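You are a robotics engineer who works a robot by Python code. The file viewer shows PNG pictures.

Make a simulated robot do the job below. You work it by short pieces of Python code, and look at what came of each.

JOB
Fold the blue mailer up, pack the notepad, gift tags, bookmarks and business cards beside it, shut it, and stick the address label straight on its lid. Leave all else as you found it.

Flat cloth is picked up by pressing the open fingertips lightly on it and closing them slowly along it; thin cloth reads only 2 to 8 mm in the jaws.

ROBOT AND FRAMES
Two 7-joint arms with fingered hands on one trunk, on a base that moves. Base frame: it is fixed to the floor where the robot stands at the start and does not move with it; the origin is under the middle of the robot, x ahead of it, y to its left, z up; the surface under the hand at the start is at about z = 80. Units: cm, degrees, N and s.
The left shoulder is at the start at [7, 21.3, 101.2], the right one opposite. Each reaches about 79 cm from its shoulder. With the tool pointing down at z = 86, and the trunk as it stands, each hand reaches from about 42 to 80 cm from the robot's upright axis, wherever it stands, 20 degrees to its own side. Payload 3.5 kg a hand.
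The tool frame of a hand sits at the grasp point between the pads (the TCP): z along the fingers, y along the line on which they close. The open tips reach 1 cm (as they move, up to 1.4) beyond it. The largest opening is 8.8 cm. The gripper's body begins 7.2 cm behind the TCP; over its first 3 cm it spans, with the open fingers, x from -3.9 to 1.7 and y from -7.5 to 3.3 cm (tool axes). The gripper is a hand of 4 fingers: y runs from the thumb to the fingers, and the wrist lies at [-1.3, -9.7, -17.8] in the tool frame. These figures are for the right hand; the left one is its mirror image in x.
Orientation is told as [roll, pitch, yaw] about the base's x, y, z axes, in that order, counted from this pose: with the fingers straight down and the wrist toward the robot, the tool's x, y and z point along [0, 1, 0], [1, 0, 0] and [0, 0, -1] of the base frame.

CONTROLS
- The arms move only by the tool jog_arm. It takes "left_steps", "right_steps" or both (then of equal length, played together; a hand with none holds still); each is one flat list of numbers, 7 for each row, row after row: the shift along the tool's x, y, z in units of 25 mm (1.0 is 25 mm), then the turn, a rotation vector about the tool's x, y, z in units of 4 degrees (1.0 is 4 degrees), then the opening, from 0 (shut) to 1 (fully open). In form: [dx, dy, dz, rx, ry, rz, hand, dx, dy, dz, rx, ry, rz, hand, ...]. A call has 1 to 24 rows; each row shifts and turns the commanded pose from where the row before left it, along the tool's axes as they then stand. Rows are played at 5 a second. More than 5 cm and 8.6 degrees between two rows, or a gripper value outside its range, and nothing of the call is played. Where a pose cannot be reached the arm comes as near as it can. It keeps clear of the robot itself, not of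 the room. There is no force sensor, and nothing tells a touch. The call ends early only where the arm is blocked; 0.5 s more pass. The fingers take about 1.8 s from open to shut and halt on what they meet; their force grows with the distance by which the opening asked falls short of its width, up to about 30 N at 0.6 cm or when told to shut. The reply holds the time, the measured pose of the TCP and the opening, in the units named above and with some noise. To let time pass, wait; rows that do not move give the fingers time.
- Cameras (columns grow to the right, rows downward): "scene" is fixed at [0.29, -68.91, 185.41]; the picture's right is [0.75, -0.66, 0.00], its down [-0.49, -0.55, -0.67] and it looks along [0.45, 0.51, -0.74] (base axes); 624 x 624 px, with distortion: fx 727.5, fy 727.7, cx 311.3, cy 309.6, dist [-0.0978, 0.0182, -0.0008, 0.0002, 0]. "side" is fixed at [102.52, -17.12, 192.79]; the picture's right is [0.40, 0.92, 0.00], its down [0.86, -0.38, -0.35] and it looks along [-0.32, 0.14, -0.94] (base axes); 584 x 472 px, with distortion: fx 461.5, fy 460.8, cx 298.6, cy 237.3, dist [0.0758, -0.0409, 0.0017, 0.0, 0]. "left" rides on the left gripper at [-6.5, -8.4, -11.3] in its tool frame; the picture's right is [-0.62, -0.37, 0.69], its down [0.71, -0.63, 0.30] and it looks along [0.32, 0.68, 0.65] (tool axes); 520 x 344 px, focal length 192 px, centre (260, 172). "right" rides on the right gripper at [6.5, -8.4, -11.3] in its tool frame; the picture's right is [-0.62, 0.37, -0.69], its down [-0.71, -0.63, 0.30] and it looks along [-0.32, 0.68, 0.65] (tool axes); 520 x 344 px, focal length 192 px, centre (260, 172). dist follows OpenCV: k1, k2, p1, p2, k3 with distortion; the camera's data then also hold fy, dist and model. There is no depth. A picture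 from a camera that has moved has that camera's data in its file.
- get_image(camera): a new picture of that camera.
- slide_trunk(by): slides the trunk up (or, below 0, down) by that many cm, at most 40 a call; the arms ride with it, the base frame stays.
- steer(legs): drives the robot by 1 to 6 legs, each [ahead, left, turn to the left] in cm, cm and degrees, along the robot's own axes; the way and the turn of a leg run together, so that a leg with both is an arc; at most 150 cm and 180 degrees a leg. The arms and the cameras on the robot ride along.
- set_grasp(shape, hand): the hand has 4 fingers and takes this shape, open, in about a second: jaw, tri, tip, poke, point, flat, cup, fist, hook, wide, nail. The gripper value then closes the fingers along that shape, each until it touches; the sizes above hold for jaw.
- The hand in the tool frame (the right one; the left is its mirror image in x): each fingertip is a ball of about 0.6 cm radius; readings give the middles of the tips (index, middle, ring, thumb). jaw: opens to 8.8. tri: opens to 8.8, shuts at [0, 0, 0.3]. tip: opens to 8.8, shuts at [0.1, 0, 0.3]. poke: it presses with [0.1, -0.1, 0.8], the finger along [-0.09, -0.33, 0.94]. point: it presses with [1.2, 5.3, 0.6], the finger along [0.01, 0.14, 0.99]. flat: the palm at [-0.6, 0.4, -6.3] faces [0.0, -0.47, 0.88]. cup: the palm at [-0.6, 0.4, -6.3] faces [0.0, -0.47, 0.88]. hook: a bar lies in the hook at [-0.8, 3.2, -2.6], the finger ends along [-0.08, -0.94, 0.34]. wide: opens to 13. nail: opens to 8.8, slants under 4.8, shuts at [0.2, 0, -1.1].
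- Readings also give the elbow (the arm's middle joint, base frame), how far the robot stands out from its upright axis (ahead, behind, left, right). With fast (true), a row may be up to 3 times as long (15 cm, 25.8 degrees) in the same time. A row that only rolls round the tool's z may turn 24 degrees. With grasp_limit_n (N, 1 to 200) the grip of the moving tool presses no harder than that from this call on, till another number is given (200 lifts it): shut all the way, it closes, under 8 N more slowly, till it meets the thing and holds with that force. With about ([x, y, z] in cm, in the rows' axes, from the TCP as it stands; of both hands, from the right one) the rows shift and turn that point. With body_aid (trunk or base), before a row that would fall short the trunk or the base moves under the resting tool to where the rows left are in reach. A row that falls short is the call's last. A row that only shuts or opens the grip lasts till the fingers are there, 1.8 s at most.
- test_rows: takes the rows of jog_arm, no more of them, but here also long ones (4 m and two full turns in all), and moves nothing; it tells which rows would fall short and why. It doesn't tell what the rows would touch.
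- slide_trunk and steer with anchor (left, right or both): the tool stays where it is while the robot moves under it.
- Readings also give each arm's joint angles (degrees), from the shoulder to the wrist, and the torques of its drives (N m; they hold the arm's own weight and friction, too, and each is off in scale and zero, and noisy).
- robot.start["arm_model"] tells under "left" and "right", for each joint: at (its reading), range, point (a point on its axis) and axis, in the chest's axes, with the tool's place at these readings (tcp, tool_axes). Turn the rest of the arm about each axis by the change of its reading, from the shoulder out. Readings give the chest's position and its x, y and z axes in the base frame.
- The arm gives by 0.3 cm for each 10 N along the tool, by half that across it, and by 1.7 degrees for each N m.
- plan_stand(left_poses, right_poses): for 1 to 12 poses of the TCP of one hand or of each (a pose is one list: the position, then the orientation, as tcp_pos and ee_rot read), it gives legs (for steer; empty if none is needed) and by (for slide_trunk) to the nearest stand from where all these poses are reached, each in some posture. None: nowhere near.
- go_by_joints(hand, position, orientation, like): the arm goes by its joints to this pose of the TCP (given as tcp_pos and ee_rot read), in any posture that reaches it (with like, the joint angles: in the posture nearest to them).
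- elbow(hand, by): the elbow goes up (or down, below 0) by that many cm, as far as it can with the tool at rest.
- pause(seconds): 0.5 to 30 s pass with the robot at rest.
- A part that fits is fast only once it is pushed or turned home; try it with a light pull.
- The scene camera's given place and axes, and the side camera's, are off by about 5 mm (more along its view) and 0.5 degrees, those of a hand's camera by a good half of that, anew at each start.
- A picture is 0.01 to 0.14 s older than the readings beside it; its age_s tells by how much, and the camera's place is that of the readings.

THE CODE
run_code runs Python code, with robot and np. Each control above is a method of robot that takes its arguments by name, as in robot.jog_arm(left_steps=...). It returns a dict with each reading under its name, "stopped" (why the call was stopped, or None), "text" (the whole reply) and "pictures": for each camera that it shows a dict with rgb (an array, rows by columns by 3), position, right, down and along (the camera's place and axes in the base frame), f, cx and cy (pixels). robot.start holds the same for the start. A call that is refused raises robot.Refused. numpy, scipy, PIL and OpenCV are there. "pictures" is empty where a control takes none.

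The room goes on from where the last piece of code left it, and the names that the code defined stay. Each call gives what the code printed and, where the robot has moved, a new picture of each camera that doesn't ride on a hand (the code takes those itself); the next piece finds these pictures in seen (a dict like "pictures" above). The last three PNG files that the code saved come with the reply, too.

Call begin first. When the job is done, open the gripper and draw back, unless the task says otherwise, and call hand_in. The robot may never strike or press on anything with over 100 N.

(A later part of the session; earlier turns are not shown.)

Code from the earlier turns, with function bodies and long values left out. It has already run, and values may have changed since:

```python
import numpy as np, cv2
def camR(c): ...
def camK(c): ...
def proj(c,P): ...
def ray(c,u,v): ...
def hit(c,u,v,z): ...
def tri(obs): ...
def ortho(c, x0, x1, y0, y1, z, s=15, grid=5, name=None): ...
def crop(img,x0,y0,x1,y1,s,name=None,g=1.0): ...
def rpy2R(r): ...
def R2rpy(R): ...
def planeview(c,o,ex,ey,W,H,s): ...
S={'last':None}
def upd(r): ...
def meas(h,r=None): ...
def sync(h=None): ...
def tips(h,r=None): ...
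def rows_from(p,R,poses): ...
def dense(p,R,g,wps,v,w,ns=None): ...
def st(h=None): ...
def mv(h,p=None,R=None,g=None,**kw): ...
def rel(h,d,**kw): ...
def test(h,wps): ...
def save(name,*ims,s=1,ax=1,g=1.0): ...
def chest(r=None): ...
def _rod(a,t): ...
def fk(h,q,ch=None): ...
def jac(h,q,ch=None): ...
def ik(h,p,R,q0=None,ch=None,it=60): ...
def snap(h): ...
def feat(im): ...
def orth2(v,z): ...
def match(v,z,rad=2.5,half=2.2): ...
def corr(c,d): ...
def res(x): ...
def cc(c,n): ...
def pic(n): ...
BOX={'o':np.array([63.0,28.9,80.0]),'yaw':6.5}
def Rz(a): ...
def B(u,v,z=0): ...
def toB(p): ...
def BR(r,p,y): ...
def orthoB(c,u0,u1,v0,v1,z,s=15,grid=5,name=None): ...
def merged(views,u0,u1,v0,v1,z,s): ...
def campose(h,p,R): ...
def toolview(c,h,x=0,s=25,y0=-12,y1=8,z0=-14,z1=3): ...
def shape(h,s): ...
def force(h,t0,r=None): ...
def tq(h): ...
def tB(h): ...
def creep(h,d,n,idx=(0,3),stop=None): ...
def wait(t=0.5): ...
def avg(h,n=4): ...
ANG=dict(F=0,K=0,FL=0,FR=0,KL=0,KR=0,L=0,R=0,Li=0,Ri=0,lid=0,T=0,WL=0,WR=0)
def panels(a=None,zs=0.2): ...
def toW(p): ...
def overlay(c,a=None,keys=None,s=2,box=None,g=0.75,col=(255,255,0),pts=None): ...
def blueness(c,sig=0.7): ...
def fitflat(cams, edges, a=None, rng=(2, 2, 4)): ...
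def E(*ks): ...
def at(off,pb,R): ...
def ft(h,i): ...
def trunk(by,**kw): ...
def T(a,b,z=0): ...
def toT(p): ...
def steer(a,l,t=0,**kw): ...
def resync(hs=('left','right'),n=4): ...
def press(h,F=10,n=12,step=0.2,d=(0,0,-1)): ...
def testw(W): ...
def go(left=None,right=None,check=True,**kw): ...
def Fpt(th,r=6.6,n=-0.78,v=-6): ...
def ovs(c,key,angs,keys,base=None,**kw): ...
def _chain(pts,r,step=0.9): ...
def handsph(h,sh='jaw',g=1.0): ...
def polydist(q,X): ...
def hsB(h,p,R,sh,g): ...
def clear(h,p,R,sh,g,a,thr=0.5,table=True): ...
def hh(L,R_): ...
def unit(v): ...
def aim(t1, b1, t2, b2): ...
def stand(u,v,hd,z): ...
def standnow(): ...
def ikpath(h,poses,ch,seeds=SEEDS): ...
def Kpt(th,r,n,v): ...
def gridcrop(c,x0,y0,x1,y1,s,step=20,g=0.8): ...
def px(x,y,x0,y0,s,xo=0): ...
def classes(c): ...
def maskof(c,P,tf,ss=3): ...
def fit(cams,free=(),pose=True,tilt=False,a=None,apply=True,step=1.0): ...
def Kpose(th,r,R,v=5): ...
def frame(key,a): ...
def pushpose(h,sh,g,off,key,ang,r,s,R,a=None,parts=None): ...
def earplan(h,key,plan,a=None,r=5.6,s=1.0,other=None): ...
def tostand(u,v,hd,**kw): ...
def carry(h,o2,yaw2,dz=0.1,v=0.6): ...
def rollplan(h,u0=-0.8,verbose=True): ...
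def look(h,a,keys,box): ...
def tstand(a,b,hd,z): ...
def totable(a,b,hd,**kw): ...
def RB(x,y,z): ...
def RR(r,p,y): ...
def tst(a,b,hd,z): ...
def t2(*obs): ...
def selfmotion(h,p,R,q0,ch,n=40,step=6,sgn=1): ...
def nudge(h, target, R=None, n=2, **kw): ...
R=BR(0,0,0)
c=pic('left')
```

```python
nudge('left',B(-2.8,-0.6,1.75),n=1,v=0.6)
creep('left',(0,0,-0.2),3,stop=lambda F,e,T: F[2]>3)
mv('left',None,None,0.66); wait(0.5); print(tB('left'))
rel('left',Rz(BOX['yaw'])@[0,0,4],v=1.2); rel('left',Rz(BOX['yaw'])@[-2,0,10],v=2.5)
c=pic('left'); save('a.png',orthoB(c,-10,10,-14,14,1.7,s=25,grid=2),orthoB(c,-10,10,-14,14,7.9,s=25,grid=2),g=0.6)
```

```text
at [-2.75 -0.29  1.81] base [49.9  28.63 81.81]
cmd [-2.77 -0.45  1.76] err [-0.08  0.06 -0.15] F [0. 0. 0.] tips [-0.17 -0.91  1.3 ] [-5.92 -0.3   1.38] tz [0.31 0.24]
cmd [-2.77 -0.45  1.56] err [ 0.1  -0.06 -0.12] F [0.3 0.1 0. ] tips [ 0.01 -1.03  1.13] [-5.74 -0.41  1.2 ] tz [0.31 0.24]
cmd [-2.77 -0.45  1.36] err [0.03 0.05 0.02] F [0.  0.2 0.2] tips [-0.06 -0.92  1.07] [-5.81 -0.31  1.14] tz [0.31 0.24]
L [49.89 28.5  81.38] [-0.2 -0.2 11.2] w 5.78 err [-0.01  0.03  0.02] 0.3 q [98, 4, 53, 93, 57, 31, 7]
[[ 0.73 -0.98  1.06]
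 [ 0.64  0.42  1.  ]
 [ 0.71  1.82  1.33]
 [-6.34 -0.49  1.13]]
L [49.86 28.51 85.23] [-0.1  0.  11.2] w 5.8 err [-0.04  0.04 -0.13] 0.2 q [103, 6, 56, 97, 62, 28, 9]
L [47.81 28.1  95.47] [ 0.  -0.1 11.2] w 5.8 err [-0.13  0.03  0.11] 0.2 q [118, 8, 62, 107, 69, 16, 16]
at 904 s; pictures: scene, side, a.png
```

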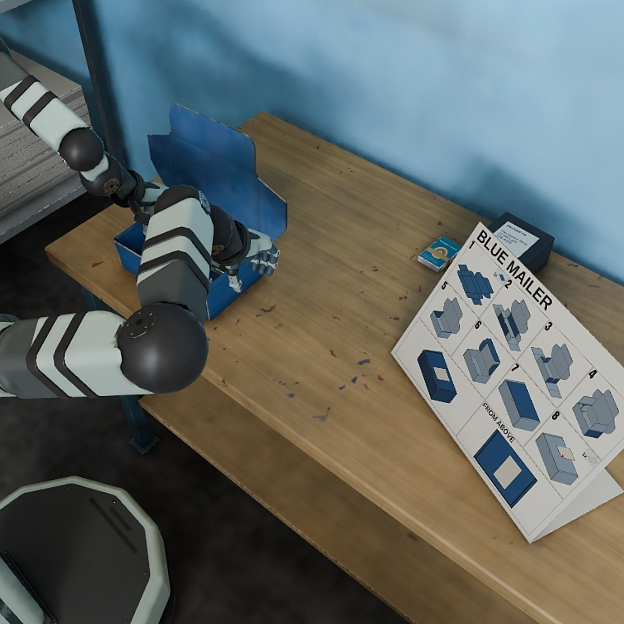

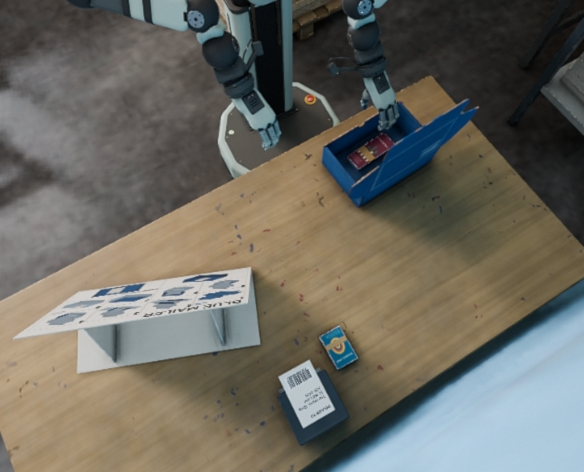

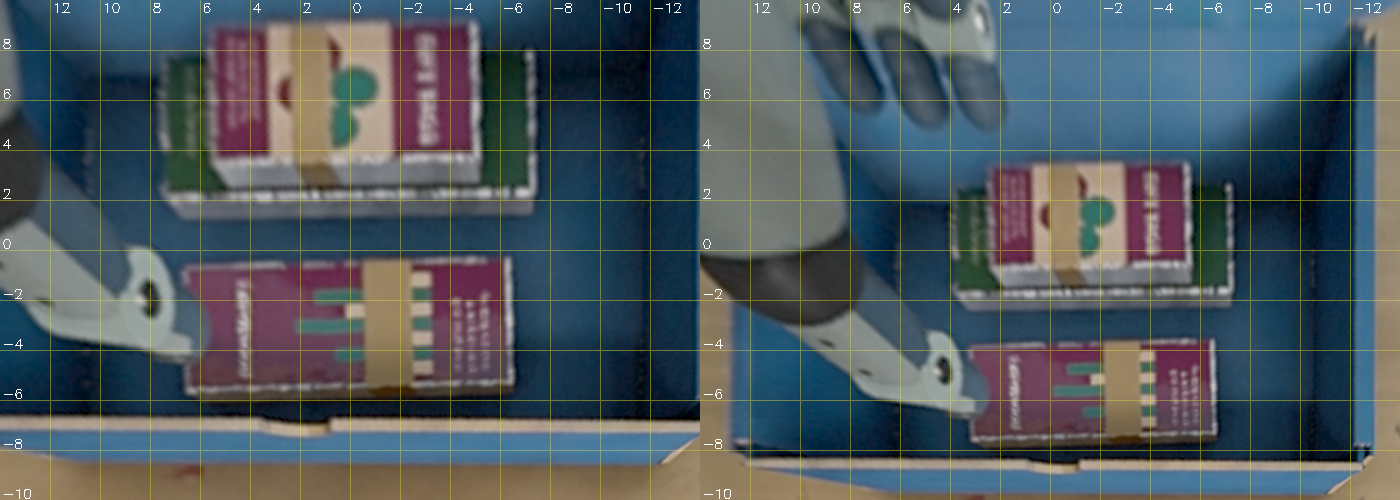

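```python
offL=(0.85,8.88,-1.57)
ANG['F']=88
for pit in (45,50,55,60):
    R=BR(0,pit,0)
    print(pit,[clear('left',at(offL,(u,0,1.1),R),R,'flat',1,{},1.2,False) for u in (-6.5,-3.9)],testw({'left':[(at(offL,(-6.5,0,14),R),R,1),(at(offL,(-6.5,0,1.1),R),R,1),(at(offL,(-3.9,0,1.1),R),R,1)]}))
```

```text
45 ['F:thumb-0.7,thumbtip-0.2,ring0.1', ''] every row is in reach
50 ['F:thumb-0.3,thumbtip0.2,ring0.5', ''] every row is in reach
55 ['F:thumb0.2,ringtip0.6,ring0.7', ''] every row is in reach
60 ['F:ringtip0.7,idxtip0.8,midtip0.8', ''] every row is in reach
at 904 s; pictures: scene, side
```

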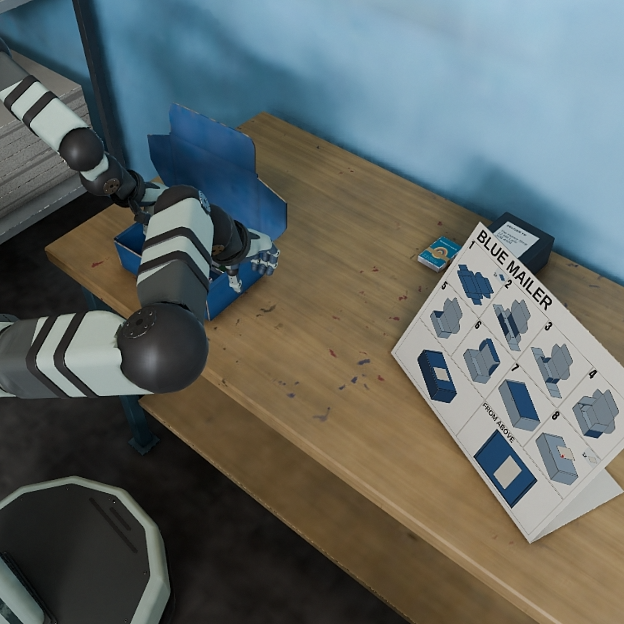

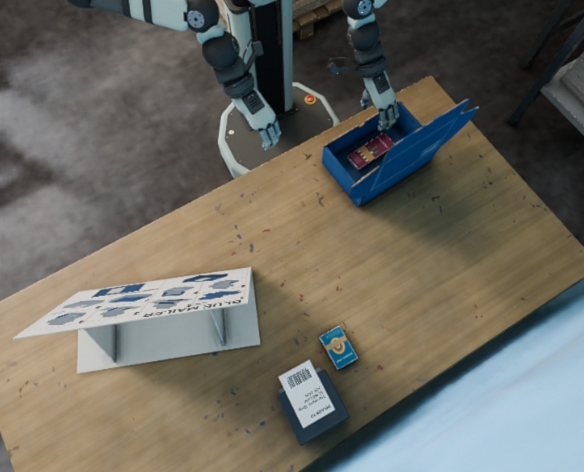

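```python
mv('left',B(-7,0,19),quiet=True)
shape('left','flat'); R=BR(0,58,0)
go(left=[(at(offL,(-6.4,0,14),R),R,1),(at(offL,(-6.4,0,9),R),R,1)],v=2.5)
e=tB('left')[1]-np.array([-6.4,0,9]); print(e,tB('left'))
mv('left',at(offL,np.array((-6.5,0,3))-e,R),v=1.2,quiet=True)
e=e+tB('left')[1]-np.array([-6.5,0,3]); print(e,tB('left'))
mv('left',at(offL,np.array((-6.5,0,1.15))-e,R),v=0.6,quiet=True); print(tB('left'))
mv('left',at(offL,np.array((-3.9,0,1.15))-e,R),v=0.4,quiet=True); print(tB('left'))
go(left=[(at(offL,np.array((-4.8,0,1.6))-e,R),R,1),(at(offL,(-5,0,13),R),R,1),(B(-7,3,18),BR(0,10,0),1)],v=2)
shape('left','jaw')
c=pic('left'); save('a.png',orthoB(c,-10,10,-14,14,1.7,s=25,grid=2),orthoB(c,-10,10,-14,14,7.9,s=25,grid=2),g=0.6)
```

```text
L [40.48 26.31 95.68] [ 0.3 58.1 11.7] w 8.05 err [-0.03  0.13 -0.02] 0.2 q [114, 0, 51, 73, 64, -55, -12]
[-0.02  0.19  0.  ] [[-6.38 -1.63  9.92]
 [-6.42  0.19  9.  ]
 [-6.41  2.05  9.78]
 [-6.55 -4.2  13.73]]
[ 0.15  0.09 -0.04] [[-6.3  -1.93  3.87]
 [-6.33 -0.11  2.95]
 [-6.32  1.75  3.73]
 [-6.48 -4.5   7.68]]
[[-6.68 -1.86  2.1 ]
 [-6.72 -0.04  1.18]
 [-6.71  1.82  1.96]
 [-6.86 -4.43  5.91]]
[[-4.02 -1.84  2.18]
 [-4.06 -0.02  1.26]
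 [-4.05  1.84  2.04]
 [-4.18 -4.33  5.95]]
L [45.09 31.08 98.03] [ 0.   9.9 11.4] w 8.05 err [0.01 0.06 0.03] 0.1 q [129, 13, 56, 112, 60, 0, 12]
at 918 s; pictures: scene, side, a.png
```

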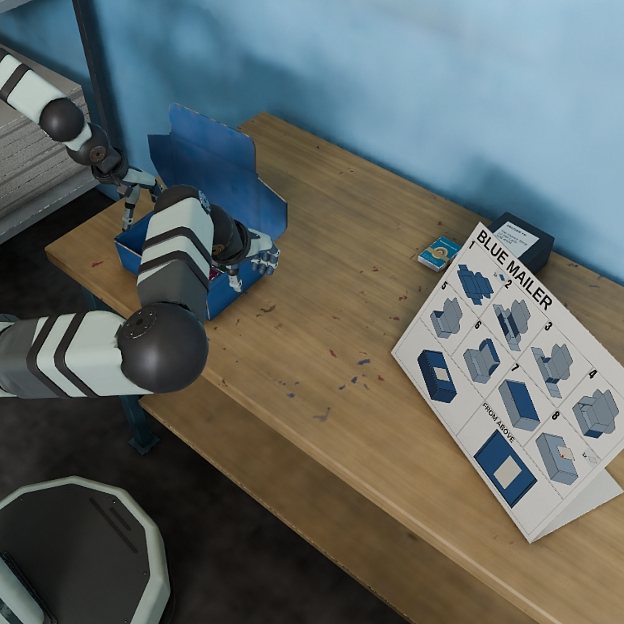

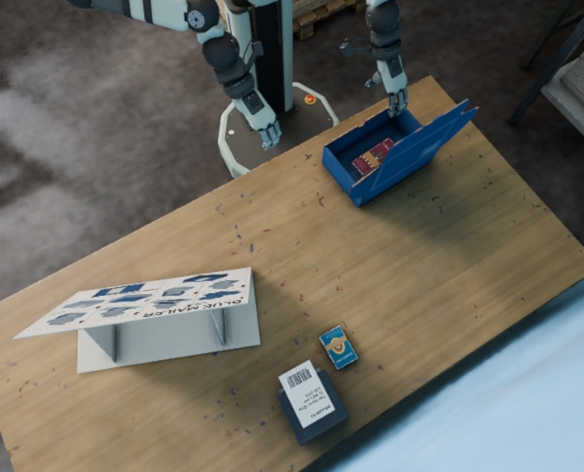

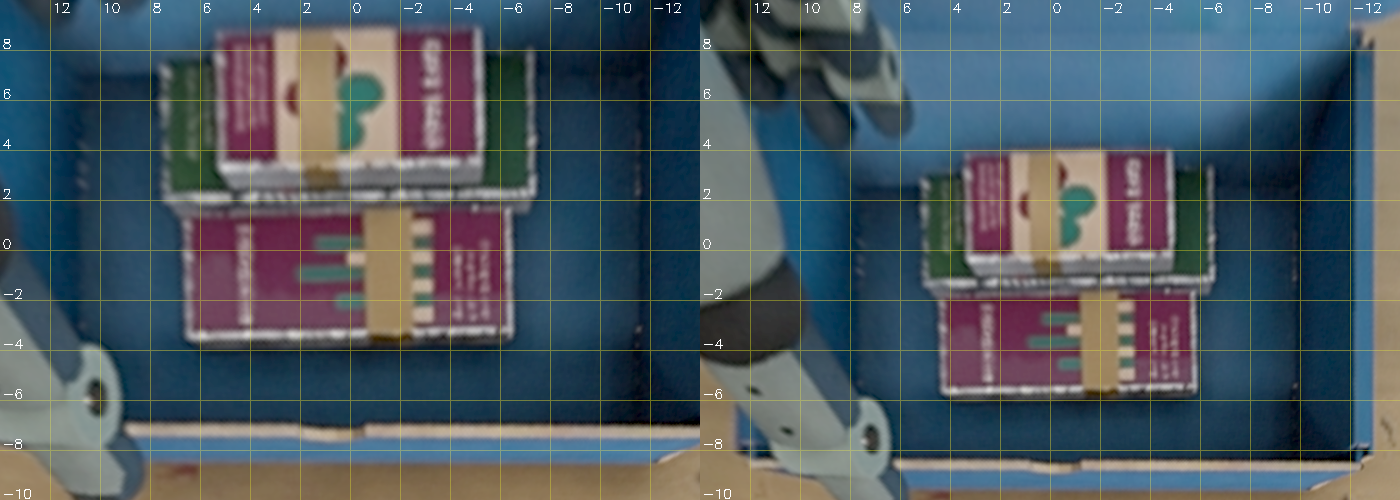

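```python
go(left=[(RB(47,24,104),RR(0,0,-15),0.45)],right=[([56,-1,100],[0,0,12],0.45)])
totable(-38,-42,30,anchor='right')
mv('right',[78,0,97],[0,0,8],0.9); print(S['last']['right_elbow'])
totable(-28,-45,46,anchor='right'); 
shape('right','wide'); resync(n=2); st(); print(S['last']['right_elbow'],S['last']['chest position'],S['last']['right_fingertips'])
print(testw({'right':[([94,-1.7,88],[0,0,4.7],1),([94,-1.7,80.5],[0,0,4.7],1)]}))
```

```text
L [ 43.7   48.07 104.13] [  0.1   0.  -11.9] w 3.96 err [-0.05  0.15  0.13] 0.1 q [146, 57, 45, 124, 53, 2, -42]
R [ 55.8   -0.86 100.14] [ 0.3 -0.1 12.1] w 3.94 err [-0.2   0.14  0.14] 0.3 q [127, 49, 51, 102, 47, 4, -47]
leg [ -1.29 -11.95] 35.1 ends at table a,b [-38. -42.]
steer None [-0.92, 12.8, 28.4]
[-55.3  -5.6  17.1 117. ]
table stand [-39.17 -38.7 ] 20.2
R [77.84  0.76 97.09] [0.4 0.  8.5] w 8.02 err [-0.16  0.76  0.09] 0.6 q [116, 48, 42, 59, 42, -8, -51]
[42.72, -10.82, 124.0]
leg [  5.61 -11.56] 25.800000000000004 ends at table a,b [-28. -45.]
steer None [11.0, 8.36, 54.0]
[-44.8 -12.5  42.7 117.2]
table stand [-28.29 -45.04] 45.8
L [ 19.31  60.6  104.04] [ 0.1  0.  39.1] w 3.93 err [0. 0. 0.] 0.0 q [145, 57, 45, 124, 52, 2, -42]
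R [77.78  0.42 97.15] [ 0.4 -0.1  8.4] w 12.93 err [0. 0. 0.] 0.0 q [121, 110, 81, 109, 84, 28, -51]
[51.71, -20.2, 113.19] [10.92, 8.31, 117.29] [[0.5, 7.01, -1.18], [-0.89, 7.09, -1.17], [-2.27, 7.07, -1.43], [-0.06, -6.93, -1.32]]
every row is in reach
at 934 s; pictures: scene, side
```

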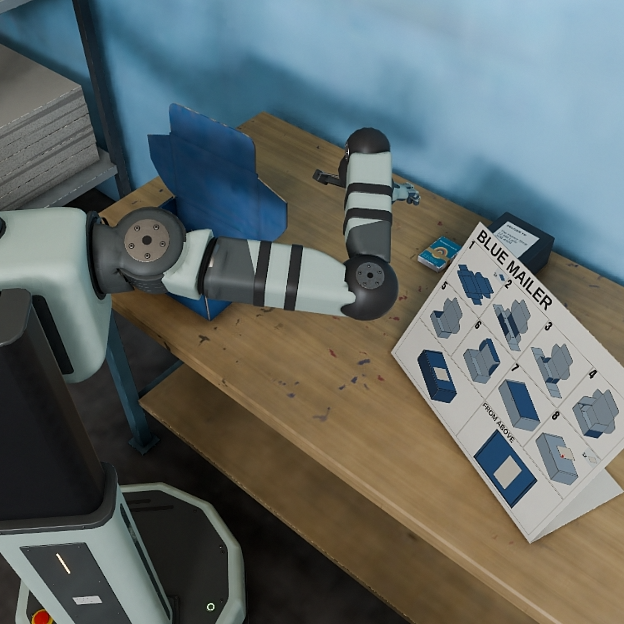

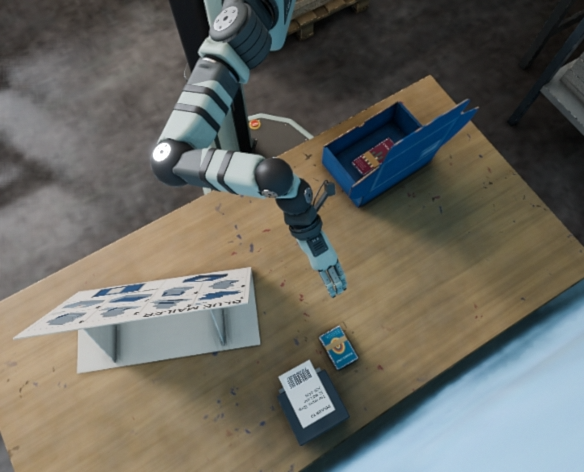

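```python
mv('right',[93.5,-1.7,88],[0,0,4.7],0.64); wait(0.5); print(S['last']['right_fingertips'],S['last']['right_grip_width'])
mv('right',None,None,0.8); wait(0.5); print(S['last']['right_fingertips'],S['last']['right_grip_width'],S['last']['right_elbow'])
c=pic('right'); save('a.png',ortho(c,84,104,-12,8,81.5,s=30,grid=2),g=0.7)
```

```text
R [93.62 -1.74 87.86] [ 0.  -0.1  4.7] w 8.15 err [ 0.12 -0.04 -0.14] 0.1 q [105, 85, 57, 58, 41, 5, -65]
[[0.51, 4.69, 0.32], [-0.87, 4.74, 0.36], [-2.28, 4.85, -0.02], [0.0, -4.81, 0.21]] 8.22
R [93.69 -1.73 87.94] [ 0.  -0.1  4.6] w 9.9 err [ 0.19 -0.03 -0.06] 0.1 q [104, 85, 57, 58, 41, 5, -64]
[[0.47, 5.62, -0.11], [-0.95, 5.75, -0.1], [-2.32, 5.78, -0.42], [-0.01, -5.87, -0.31]] 9.9 [59.11, -11.22, 116.91]
at 942 s; pictures: scene, side, a.png
```

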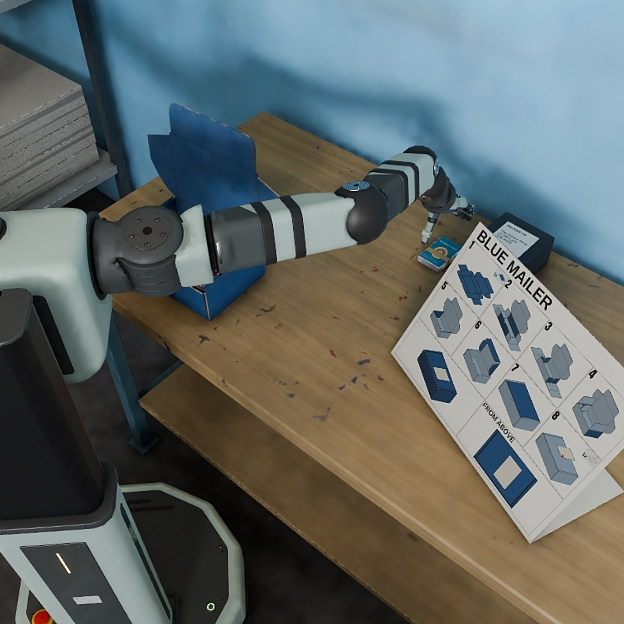

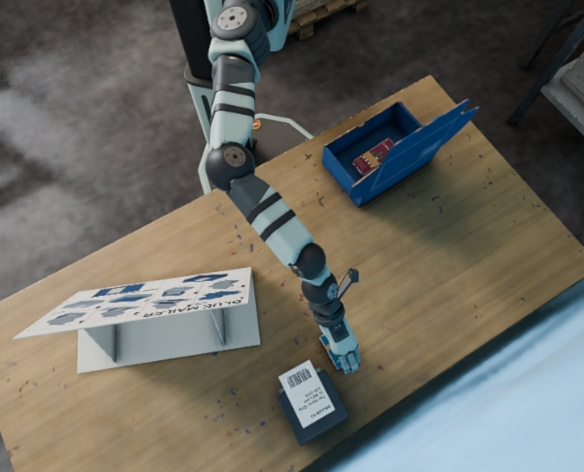

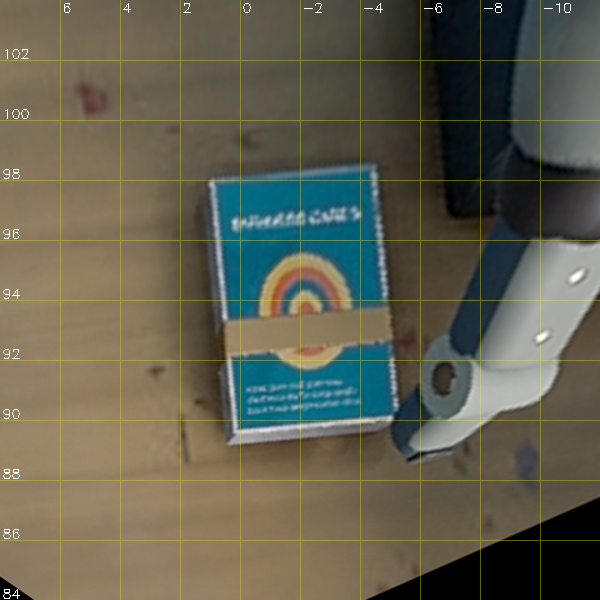

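```python
mv('right',[94.0,-1.7,83.5],[0,0,4.7],0.8,v=1.5,quiet=True)
nudge('right',[94.1,-1.7,81.15],n=1,v=0.8); print(tips('right'))
mv('right',None,None,0.0,grasp_limit_n=12); wait(1.0); st('right'); print(tips('right'))
rel('right',[0,0,4],v=1.2)
mv('right',[88,0,92],None,0,v=2)
c=pic('right'); save('b.png',c,s=2,g=0.7)
```

```text
at [ 34.63 -39.01   1.2 ] base [94.16 -1.98 81.2 ]
[[ 99.72  -1.05  81.31]
 [ 99.97  -2.46  81.3 ]
 [100.11  -3.82  81.62]
 [ 88.31  -2.47  81.51]]
R [94.19 -1.9  81.25] [ 0.  -0.1  4.7] w 9.02 err [ 0.03 -0.04 -0.17] 0.1 q [87, 77, 51, 49, 24, -4, -52]
R [94.13 -2.   81.38] [0.1 0.2 4.6] w 7.49 err [-0.03 -0.14 -0.04] 0.2 q [88, 77, 51, 49, 24, -4, -52]
[[98.28 -1.16 80.86]
 [98.23 -2.55 81.06]
 [98.35 -3.91 81.35]
 [88.89 -2.31 81.43]]
R [94.08 -1.67 85.39] [ 0.1 -0.1  4.6] w 5.61 err [-0.08  0.19 -0.03] 0.2 q [99, 81, 52, 54, 33, 0, -59]
R [87.91 -0.07 91.83] [ 0.  -0.2  4.6] w 0.24 err [-0.09 -0.07 -0.17] 0.2 q [117, 97, 65, 80, 58, 22, -64]
at 950 s; pictures: scene, side, b.png
```

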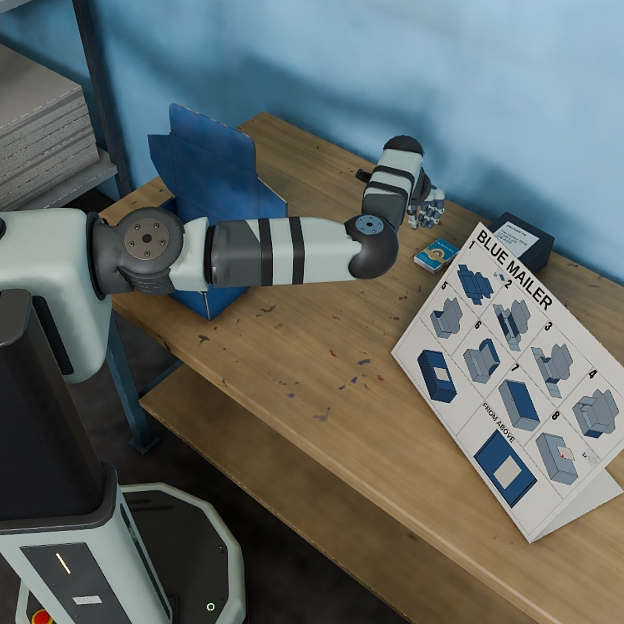

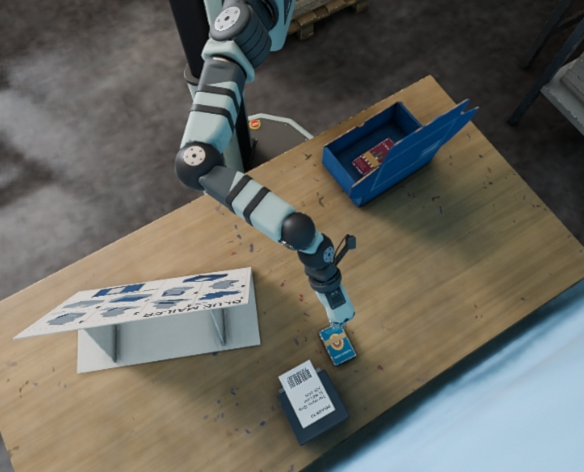

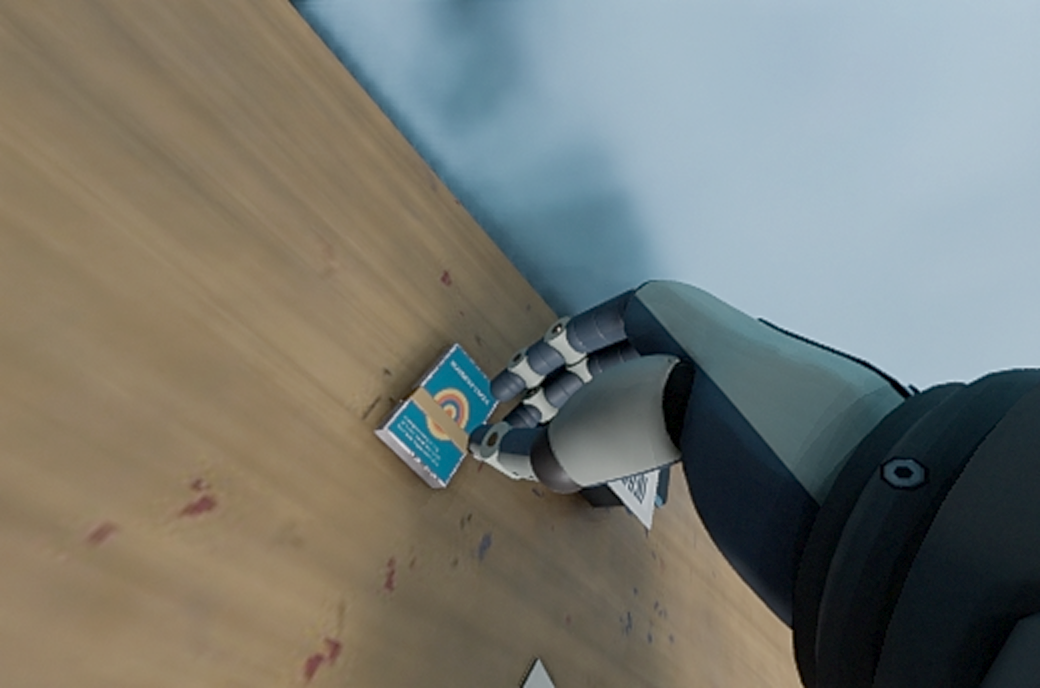

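```python
mv('right',[92.5,-1.5,88],[0,-2,4.7],0.8); wait(0.8)
c=pic('right'); c_=c
save('a.png',ortho(c,84,104,-12,8,81.3,s=30,grid=2),ortho(pic('side'),84,104,-12,8,81.3,s=30,grid=2),g=0.7); save('b.png',crop(c['rgb'],140,150,300,310,6,g=0.7))
```

```text
R [92.47 -1.47 87.88] [-0.2 -2.   4.7] w 2.86 err [-0.03  0.03 -0.12] 0.2 q [110, 89, 54, 65, 41, 11, -65]
at 952 s; pictures: scene, side, a.png, b.png
```

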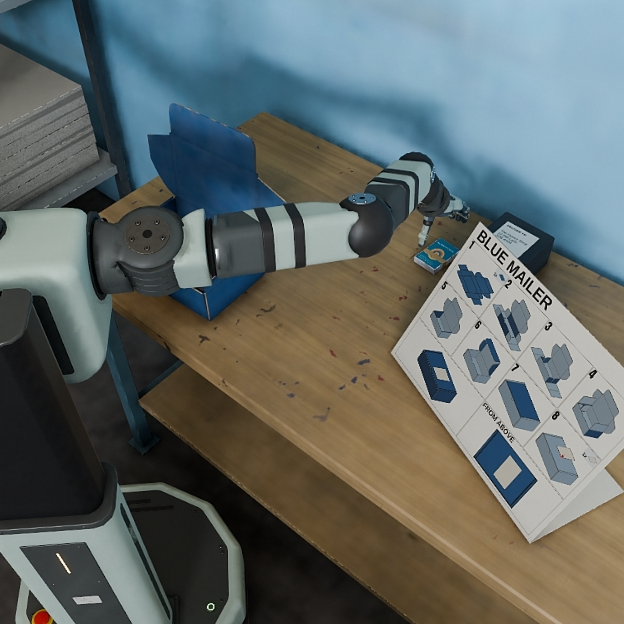

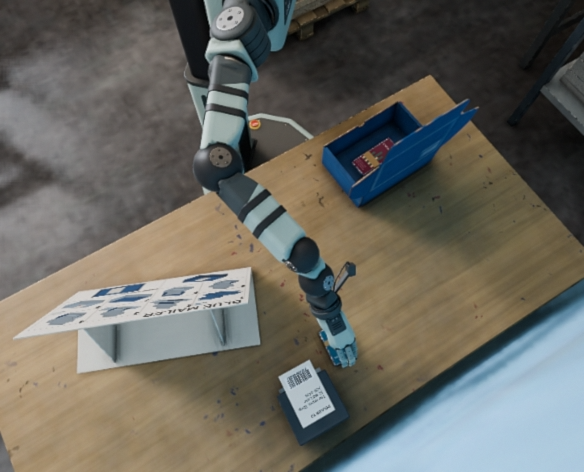

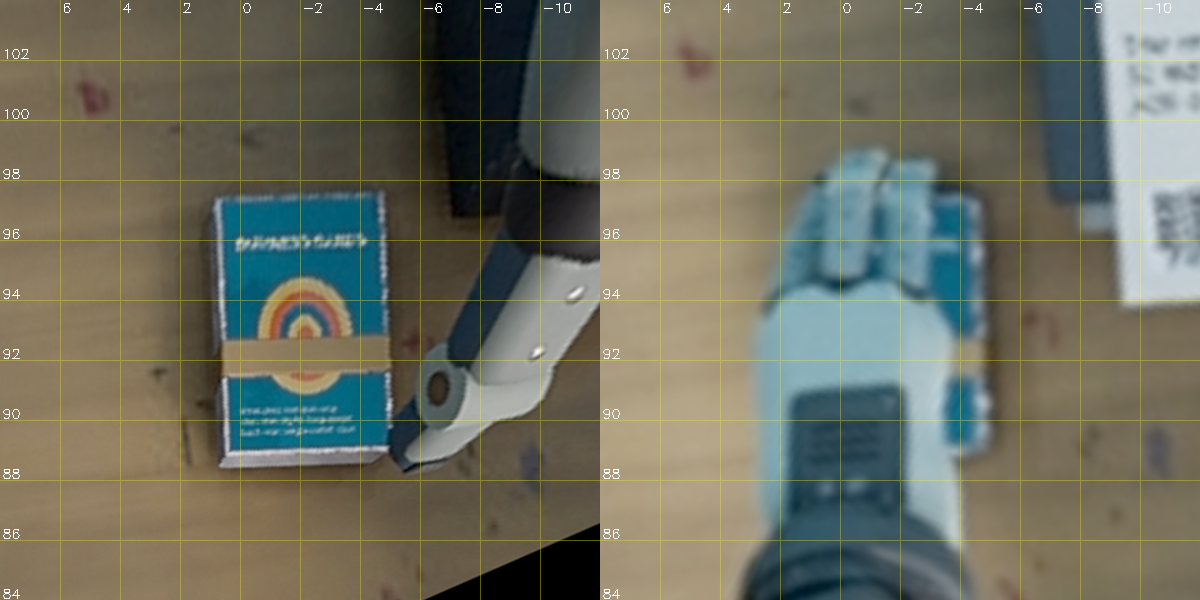

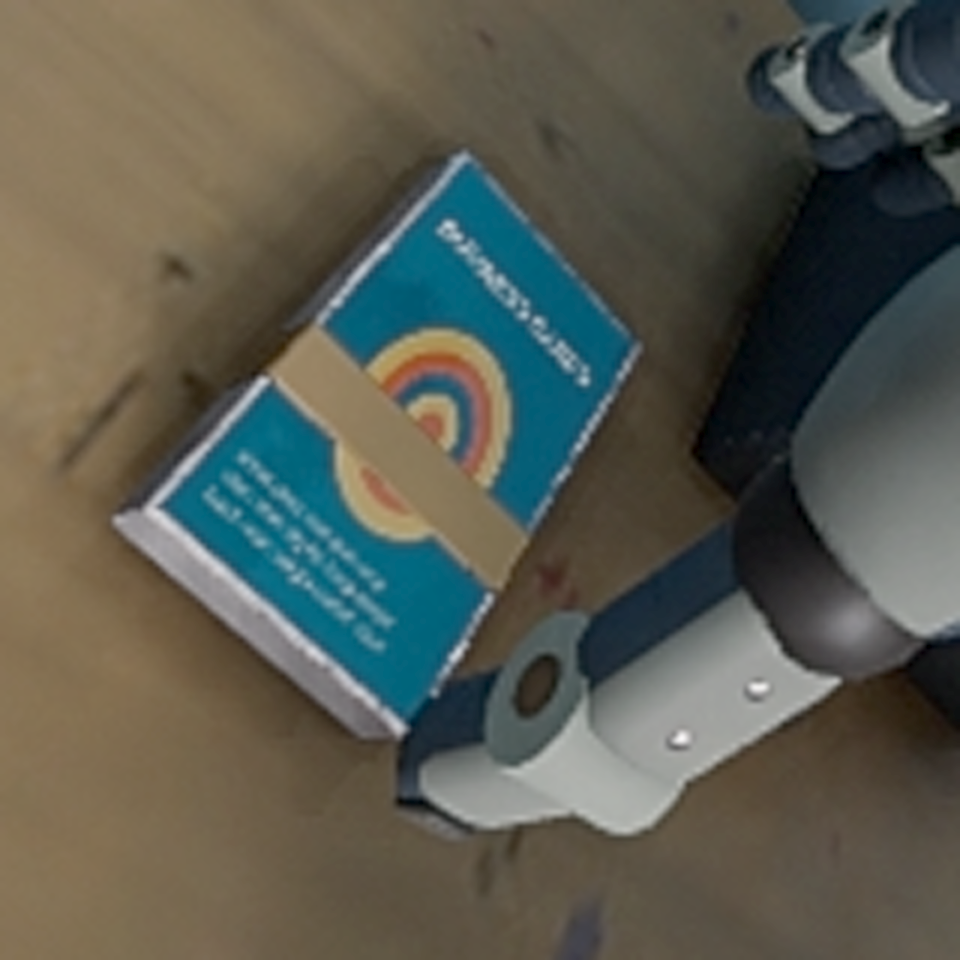

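```python
mv('right',[93.25,-1.7,83.5],[0,-3,1.7],0.79,v=1.5,quiet=True); wait(0.5)
nudge('right',[93.35,-1.8,81.3],n=1,v=0.8); nudge('right',[93.35,-1.8,80.9],n=1,v=0.4); print(tips('right'))
mv('right',None,None,0.7,grasp_limit_n=8,quiet=True); print(tips('right'))
mv('right',None,None,0.0,grasp_limit_n=8); wait(1.0); st('right'); print(tips('right'),S['last']['right_fingertips'])
c=pic('right'); save('b.png',crop(c['rgb'],160,130,340,310,5,g=0.7))
```

```text
at [ 33.88 -38.73   1.29] base [93.37 -1.85 81.29]
at [ 33.8  -38.64   1.02] base [93.27 -1.78 81.02]
[[98.71 -1.12 81.34]
 [99.08 -2.51 81.43]
 [98.97 -3.94 81.74]
 [87.42 -1.95 81.  ]]
[[98.33 -1.09 81.06]
 [98.31 -2.55 81.08]
 [98.49 -3.94 81.3 ]
 [87.97 -1.94 80.68]]
R [93.27 -1.77 81.  ] [-0.2 -2.9  1.7] w 8.47 err [-0.04 -0.01 -0.07] 0.2 q [94, 80, 45, 58, 23, 5, -48]
R [93.24 -1.76 81.07] [-0.2 -2.9  1.7] w 8.33 err [-0.07  0.    0.  ] 0.2 q [94, 80, 45, 58, 23, 5, -48]
[[97.94 -1.09 81.05]
 [97.79 -2.62 80.86]
 [97.91 -3.95 81.33]
 [88.14 -1.92 80.71]] [[0.53, 4.71, 0.26], [-0.99, 4.51, 0.44], [-2.33, 4.61, -0.02], [-0.01, -5.11, 0.1]]
at 959 s; pictures: scene, side, b.png
```

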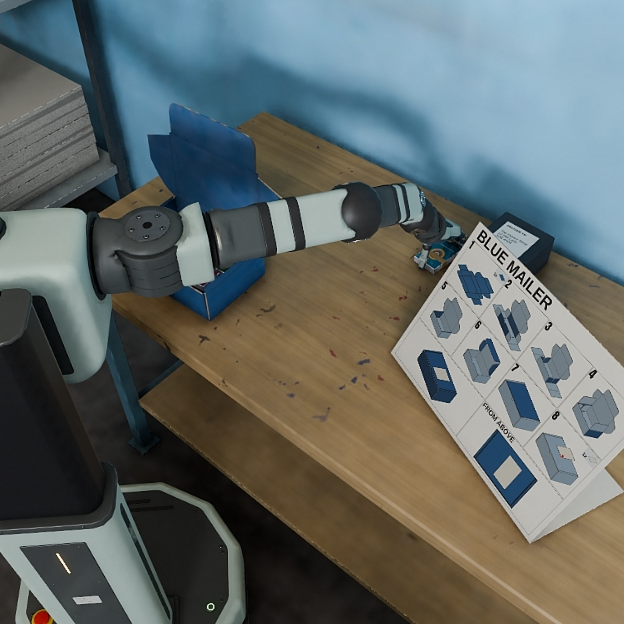

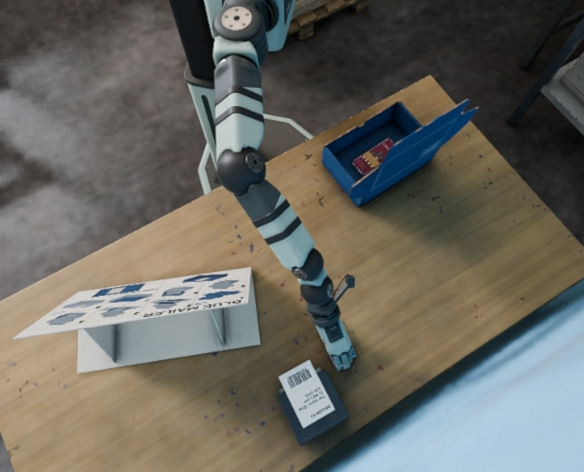

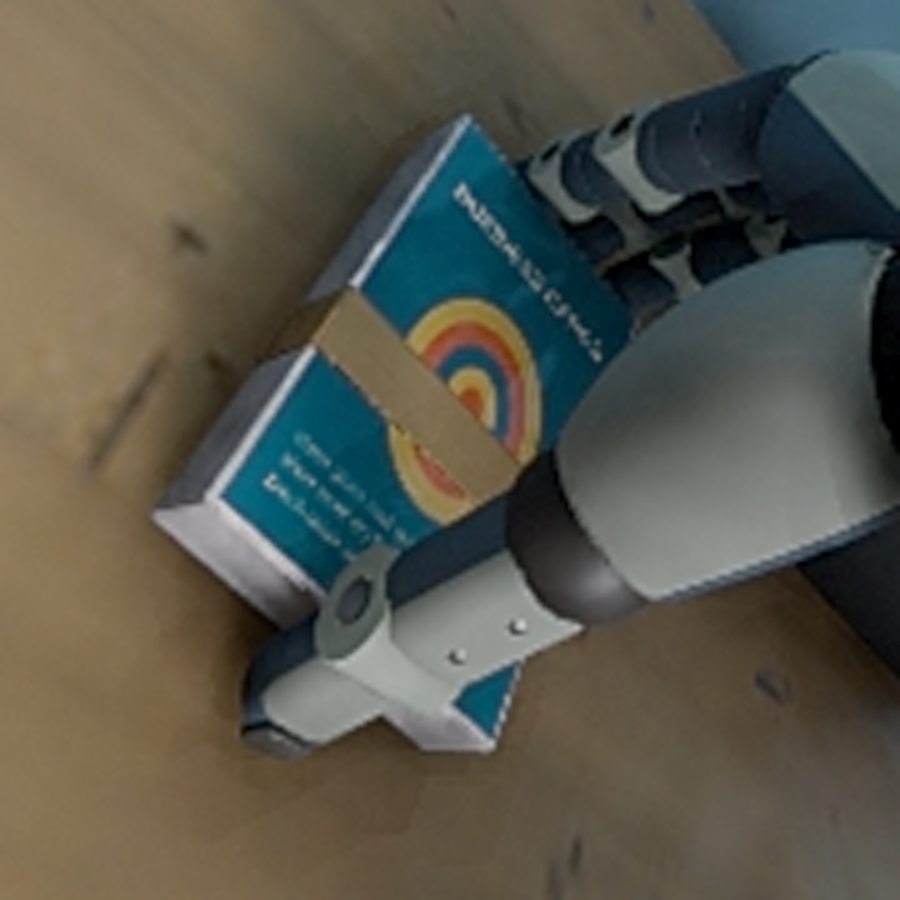

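```python
rel('right',[0,0,1.0],v=0.5); wait(1.0); print(S['last']['right_grip_width'],S['last']['right_fingertips'])
c=pic('right')
if S['last']['right_grip_width']>8:
    rel('right',[-4,1,1.5],v=1.0); wait(1.0); print(S['last']['right_grip_width'],S['last']['right_fingertips'])
c2_=pic('right'); save('b.png',crop(c['rgb'],160,130,340,310,4,g=0.7),crop(c2_['rgb'],160,130,340,310,4,g=0.7))
```

```text
R [93.32 -1.83 81.91] [-0.3 -3.   1.7] w 8.33 err [ 0.01 -0.07 -0.16] 0.3 q [96, 81, 46, 59, 25, 6, -50]
8.42 [[0.51, 4.61, 0.28], [-0.99, 4.51, 0.44], [-2.3, 4.49, 0.11], [0.02, -5.1, 0.14]]
R [89.19 -0.97 83.42] [-0.3 -3.   1.7] w 8.53 err [-0.12 -0.21 -0.15] 0.3 q [106, 92, 50, 76, 34, 19, -56]
8.51 [[0.51, 4.61, 0.28], [-0.86, 4.49, 0.37], [-2.29, 4.51, 0.0], [0.02, -5.1, 0.14]]
at 963 s; pictures: scene, side, b.png
```

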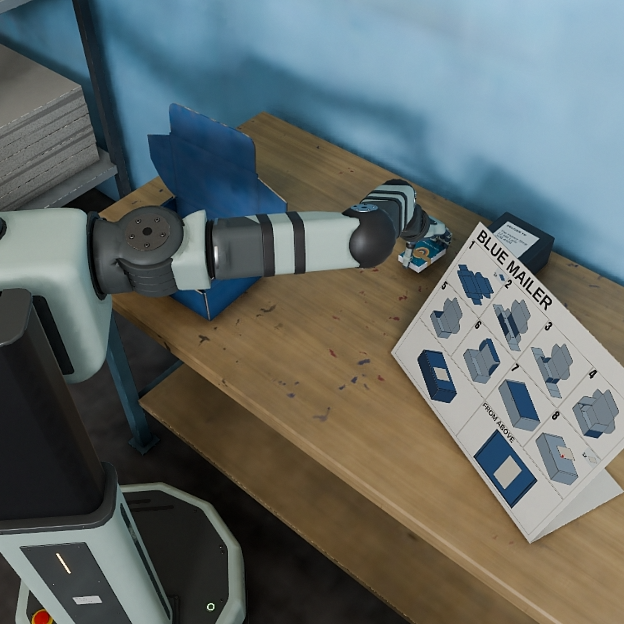

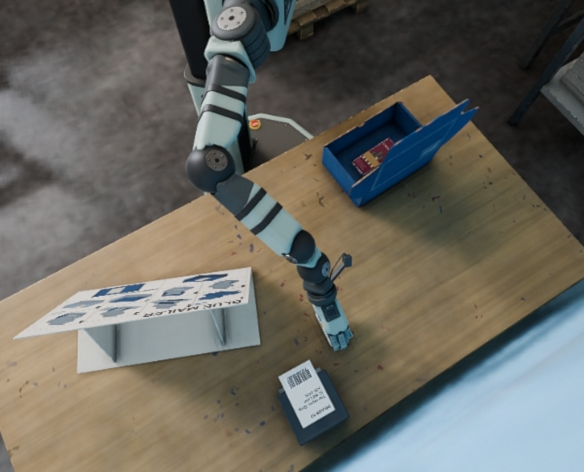

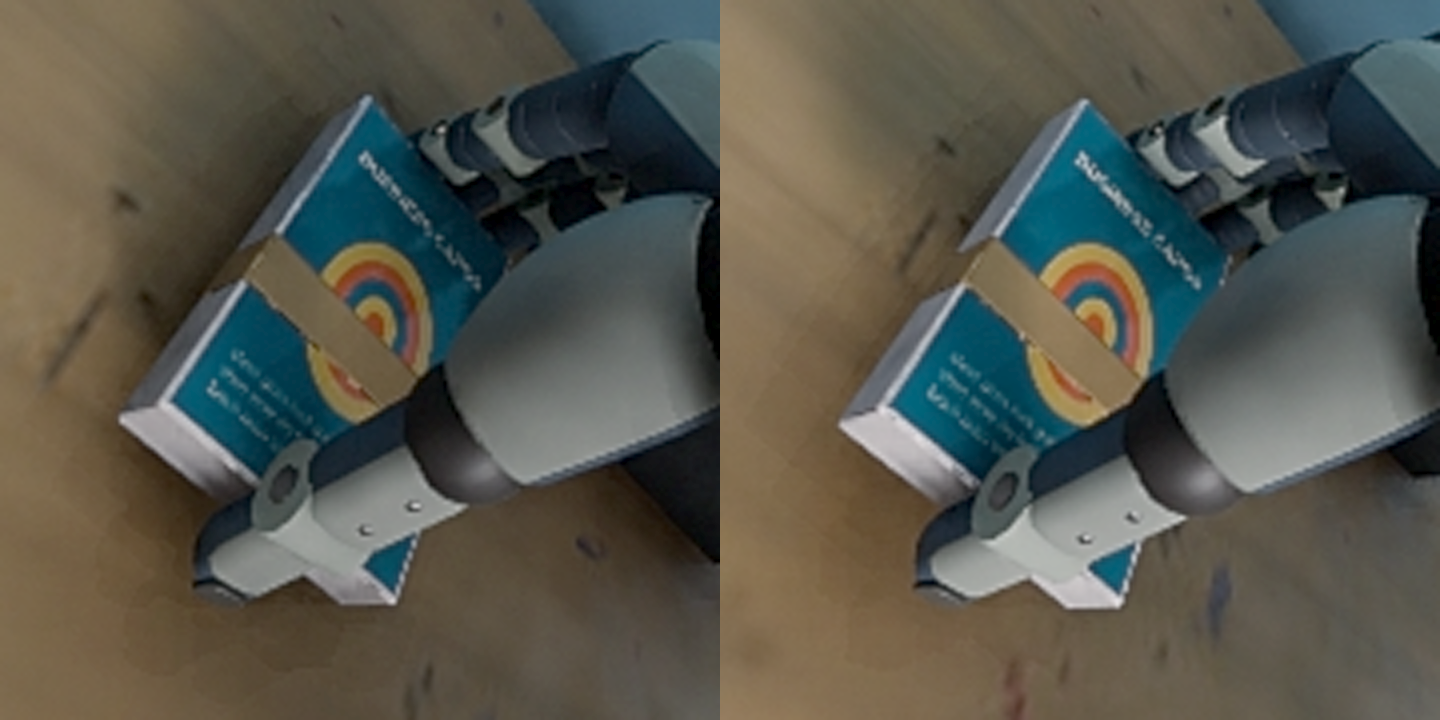

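```python
mv('right',[80,-1,84],[0,-3,6],0,v=2); print(S['last']['right_elbow'])
totable(-38,-43,32,anchor='right')
mv('right',[62,0,84],[0,-3,40],0,v=2); print(S['last']['right_elbow'],S['last']['right_grip_width'])
c=pic('right'); save('b.png',crop(c2_['rgb'],160,130,340,310,4,g=0.7),crop(c['rgb'],160,130,340,310,4,g=0.7))
R=BR(0,-3,90)
print(clear('right',B(-1.4,0,2.8),R,'jaw',1.15,{},2,False))
print(testw({'right':[(B(-2,-25,13),BR(0,-3,60),0),(B(-2,-12,13),R,0),(B(-1.5,0,13),R,0),(B(-1.5,0,2.7),R,0)]}))
```

```text
R [80.09 -1.03 83.99] [-0.1 -3.   5.9] w 8.51 err [ 0.09 -0.03 -0.01] 0.1 q [101, 109, 60, 102, 37, 31, -61]
[51.56, -21.09, 114.42]
leg [-6.23  7.67] -13.799999999999997 ends at table a,b [-38. -43.]
steer None [1.03, 8.83, 40.6]
[-54.2 -10.   29.3 117.2]
table stand [-37.9  -43.06] 32.400000000000006
R [62.05  0.29 84.02] [-0.3 -3.3 40. ] w 8.25 err [0.05 0.29 0.02] 0.4 q [106, 100, 52, 110, 29, 14, -90]
[37.57, -26.73, 114.79] 8.25

every row is in reach
at 970 s; pictures: scene, side, b.png
```

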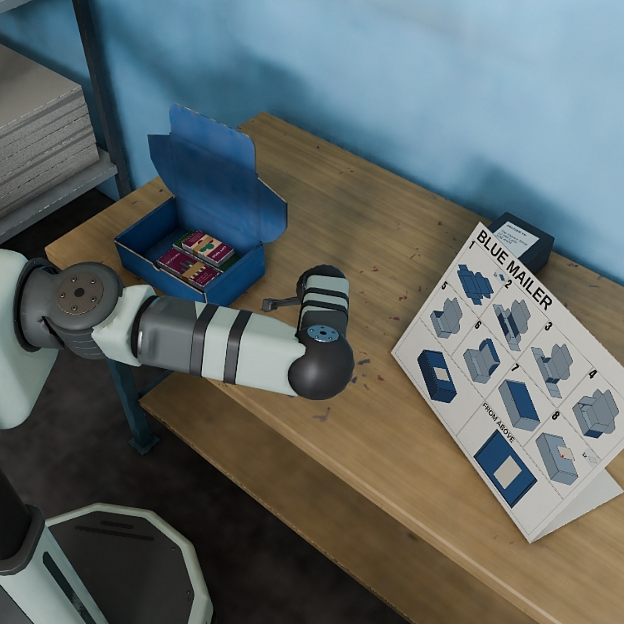

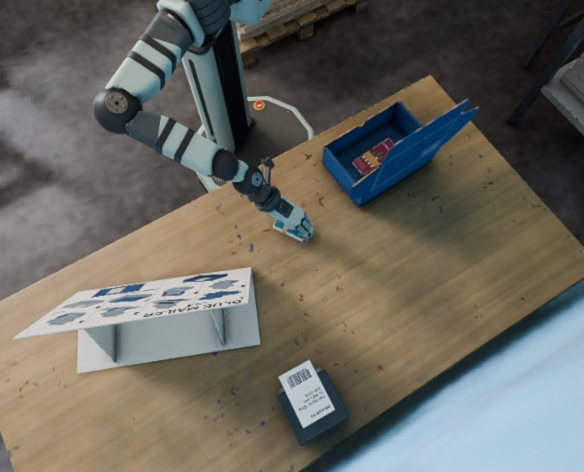

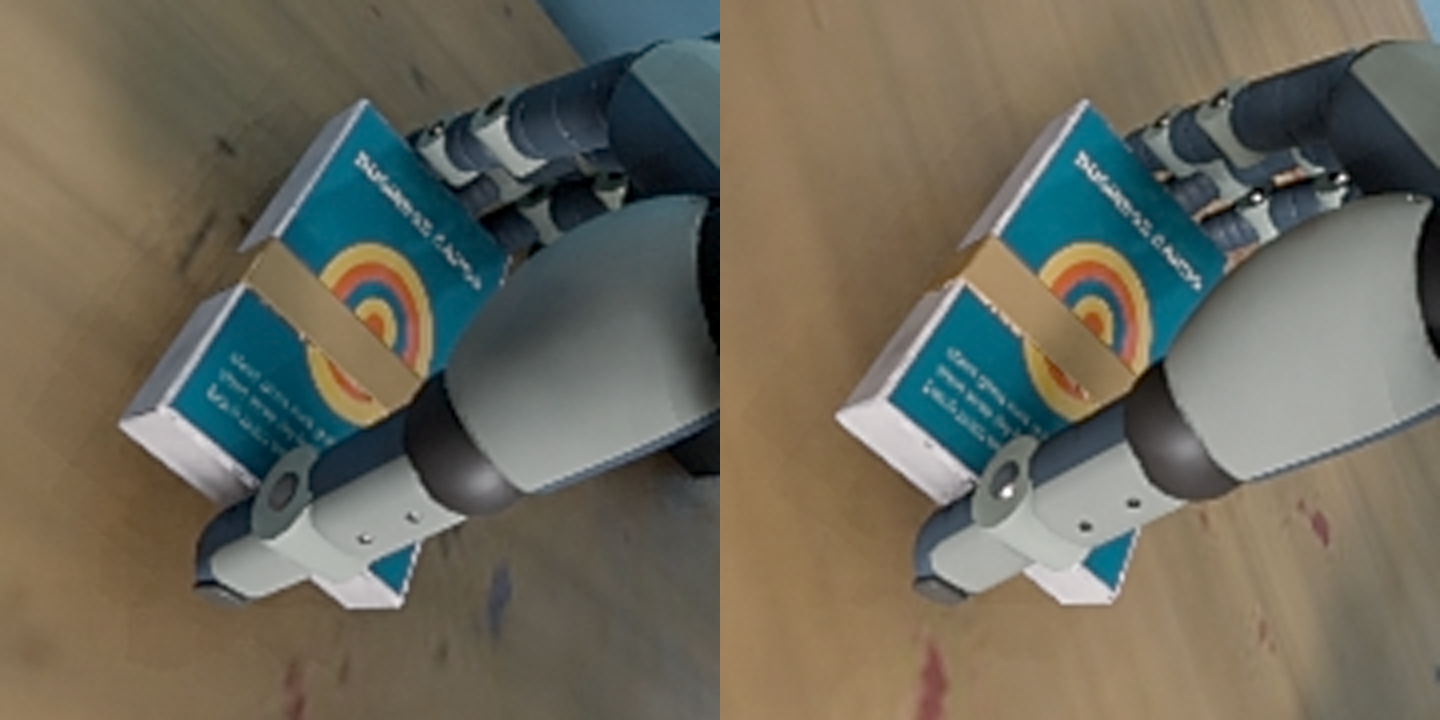

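```python
R=BR(0,-3,90)
mv('right',B(-1.5,-25,2.2),R,0,v=2,w=8); print(S['last']['right_grip_width'])
nudge('right',B(-1.5,-25,1.2),n=1,v=0.6)
creep('right',(0,0,-0.15),3,stop=lambda F,e,T: F[2]>3)
mv('right',None,None,0.76); wait(0.4)
nudge('right',B(-1.5,-25,0.93),n=1,v=0.4); print(tB('right'))
c=pic('right'); save('b.png',crop(c['rgb'],160,130,340,310,4,g=0.7),orthoB(c,-8,6,-32,-18,1.5,s=40,grid=2))
```

```text
R [56.15  4.89 81.9 ] [ -0.2  -3.  101.6] w 8.32 err [ 0.17  0.24 -0.3 ] 0.3 q [103, 85, 48, 97, 34, -28, -134]
8.32
at [ -1.68 -25.04   1.31] base [55.81  4.58 81.31]
cmd [ -1.71 -25.2    1.35] err [ 0.17  0.31 -0.18] F [0. 0. 0.] tips [ -1.96 -20.3    1.19] [ -1.56 -29.96   0.82] tz [0.22 0.08]
cmd [ -1.71 -25.2    1.2 ] err [ 0.19  0.29 -0.05] F [-0.2  0.5  1.4] tips [ -1.95 -20.32   1.17] [ -1.54 -29.98   0.8 ] tz [0.22 0.08]
cmd [ -1.71 -25.2    1.05] err [0.18 0.25 0.03] F [ 0.3 -0.4  3.3] tips [ -1.95 -20.36   1.1 ] [ -1.6  -30.07   0.74] tz [0.22 0.07]
R [55.89  4.64 80.97] [ -0.1  -3.  101.5] w 9.46 err [ 0.08  0.23 -0.08] 0.2 q [102, 84, 47, 96, 31, -28, -134]
Traceback (most recent call last):
  File "code156", line 5, in <module>
    mv('right',None,None,0.76); wait(0.4)
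                                ~~~~^^^^^
Refused: 0.4 is not a number from 0.5 to 30
at 979 s; pictures: scene, side
```

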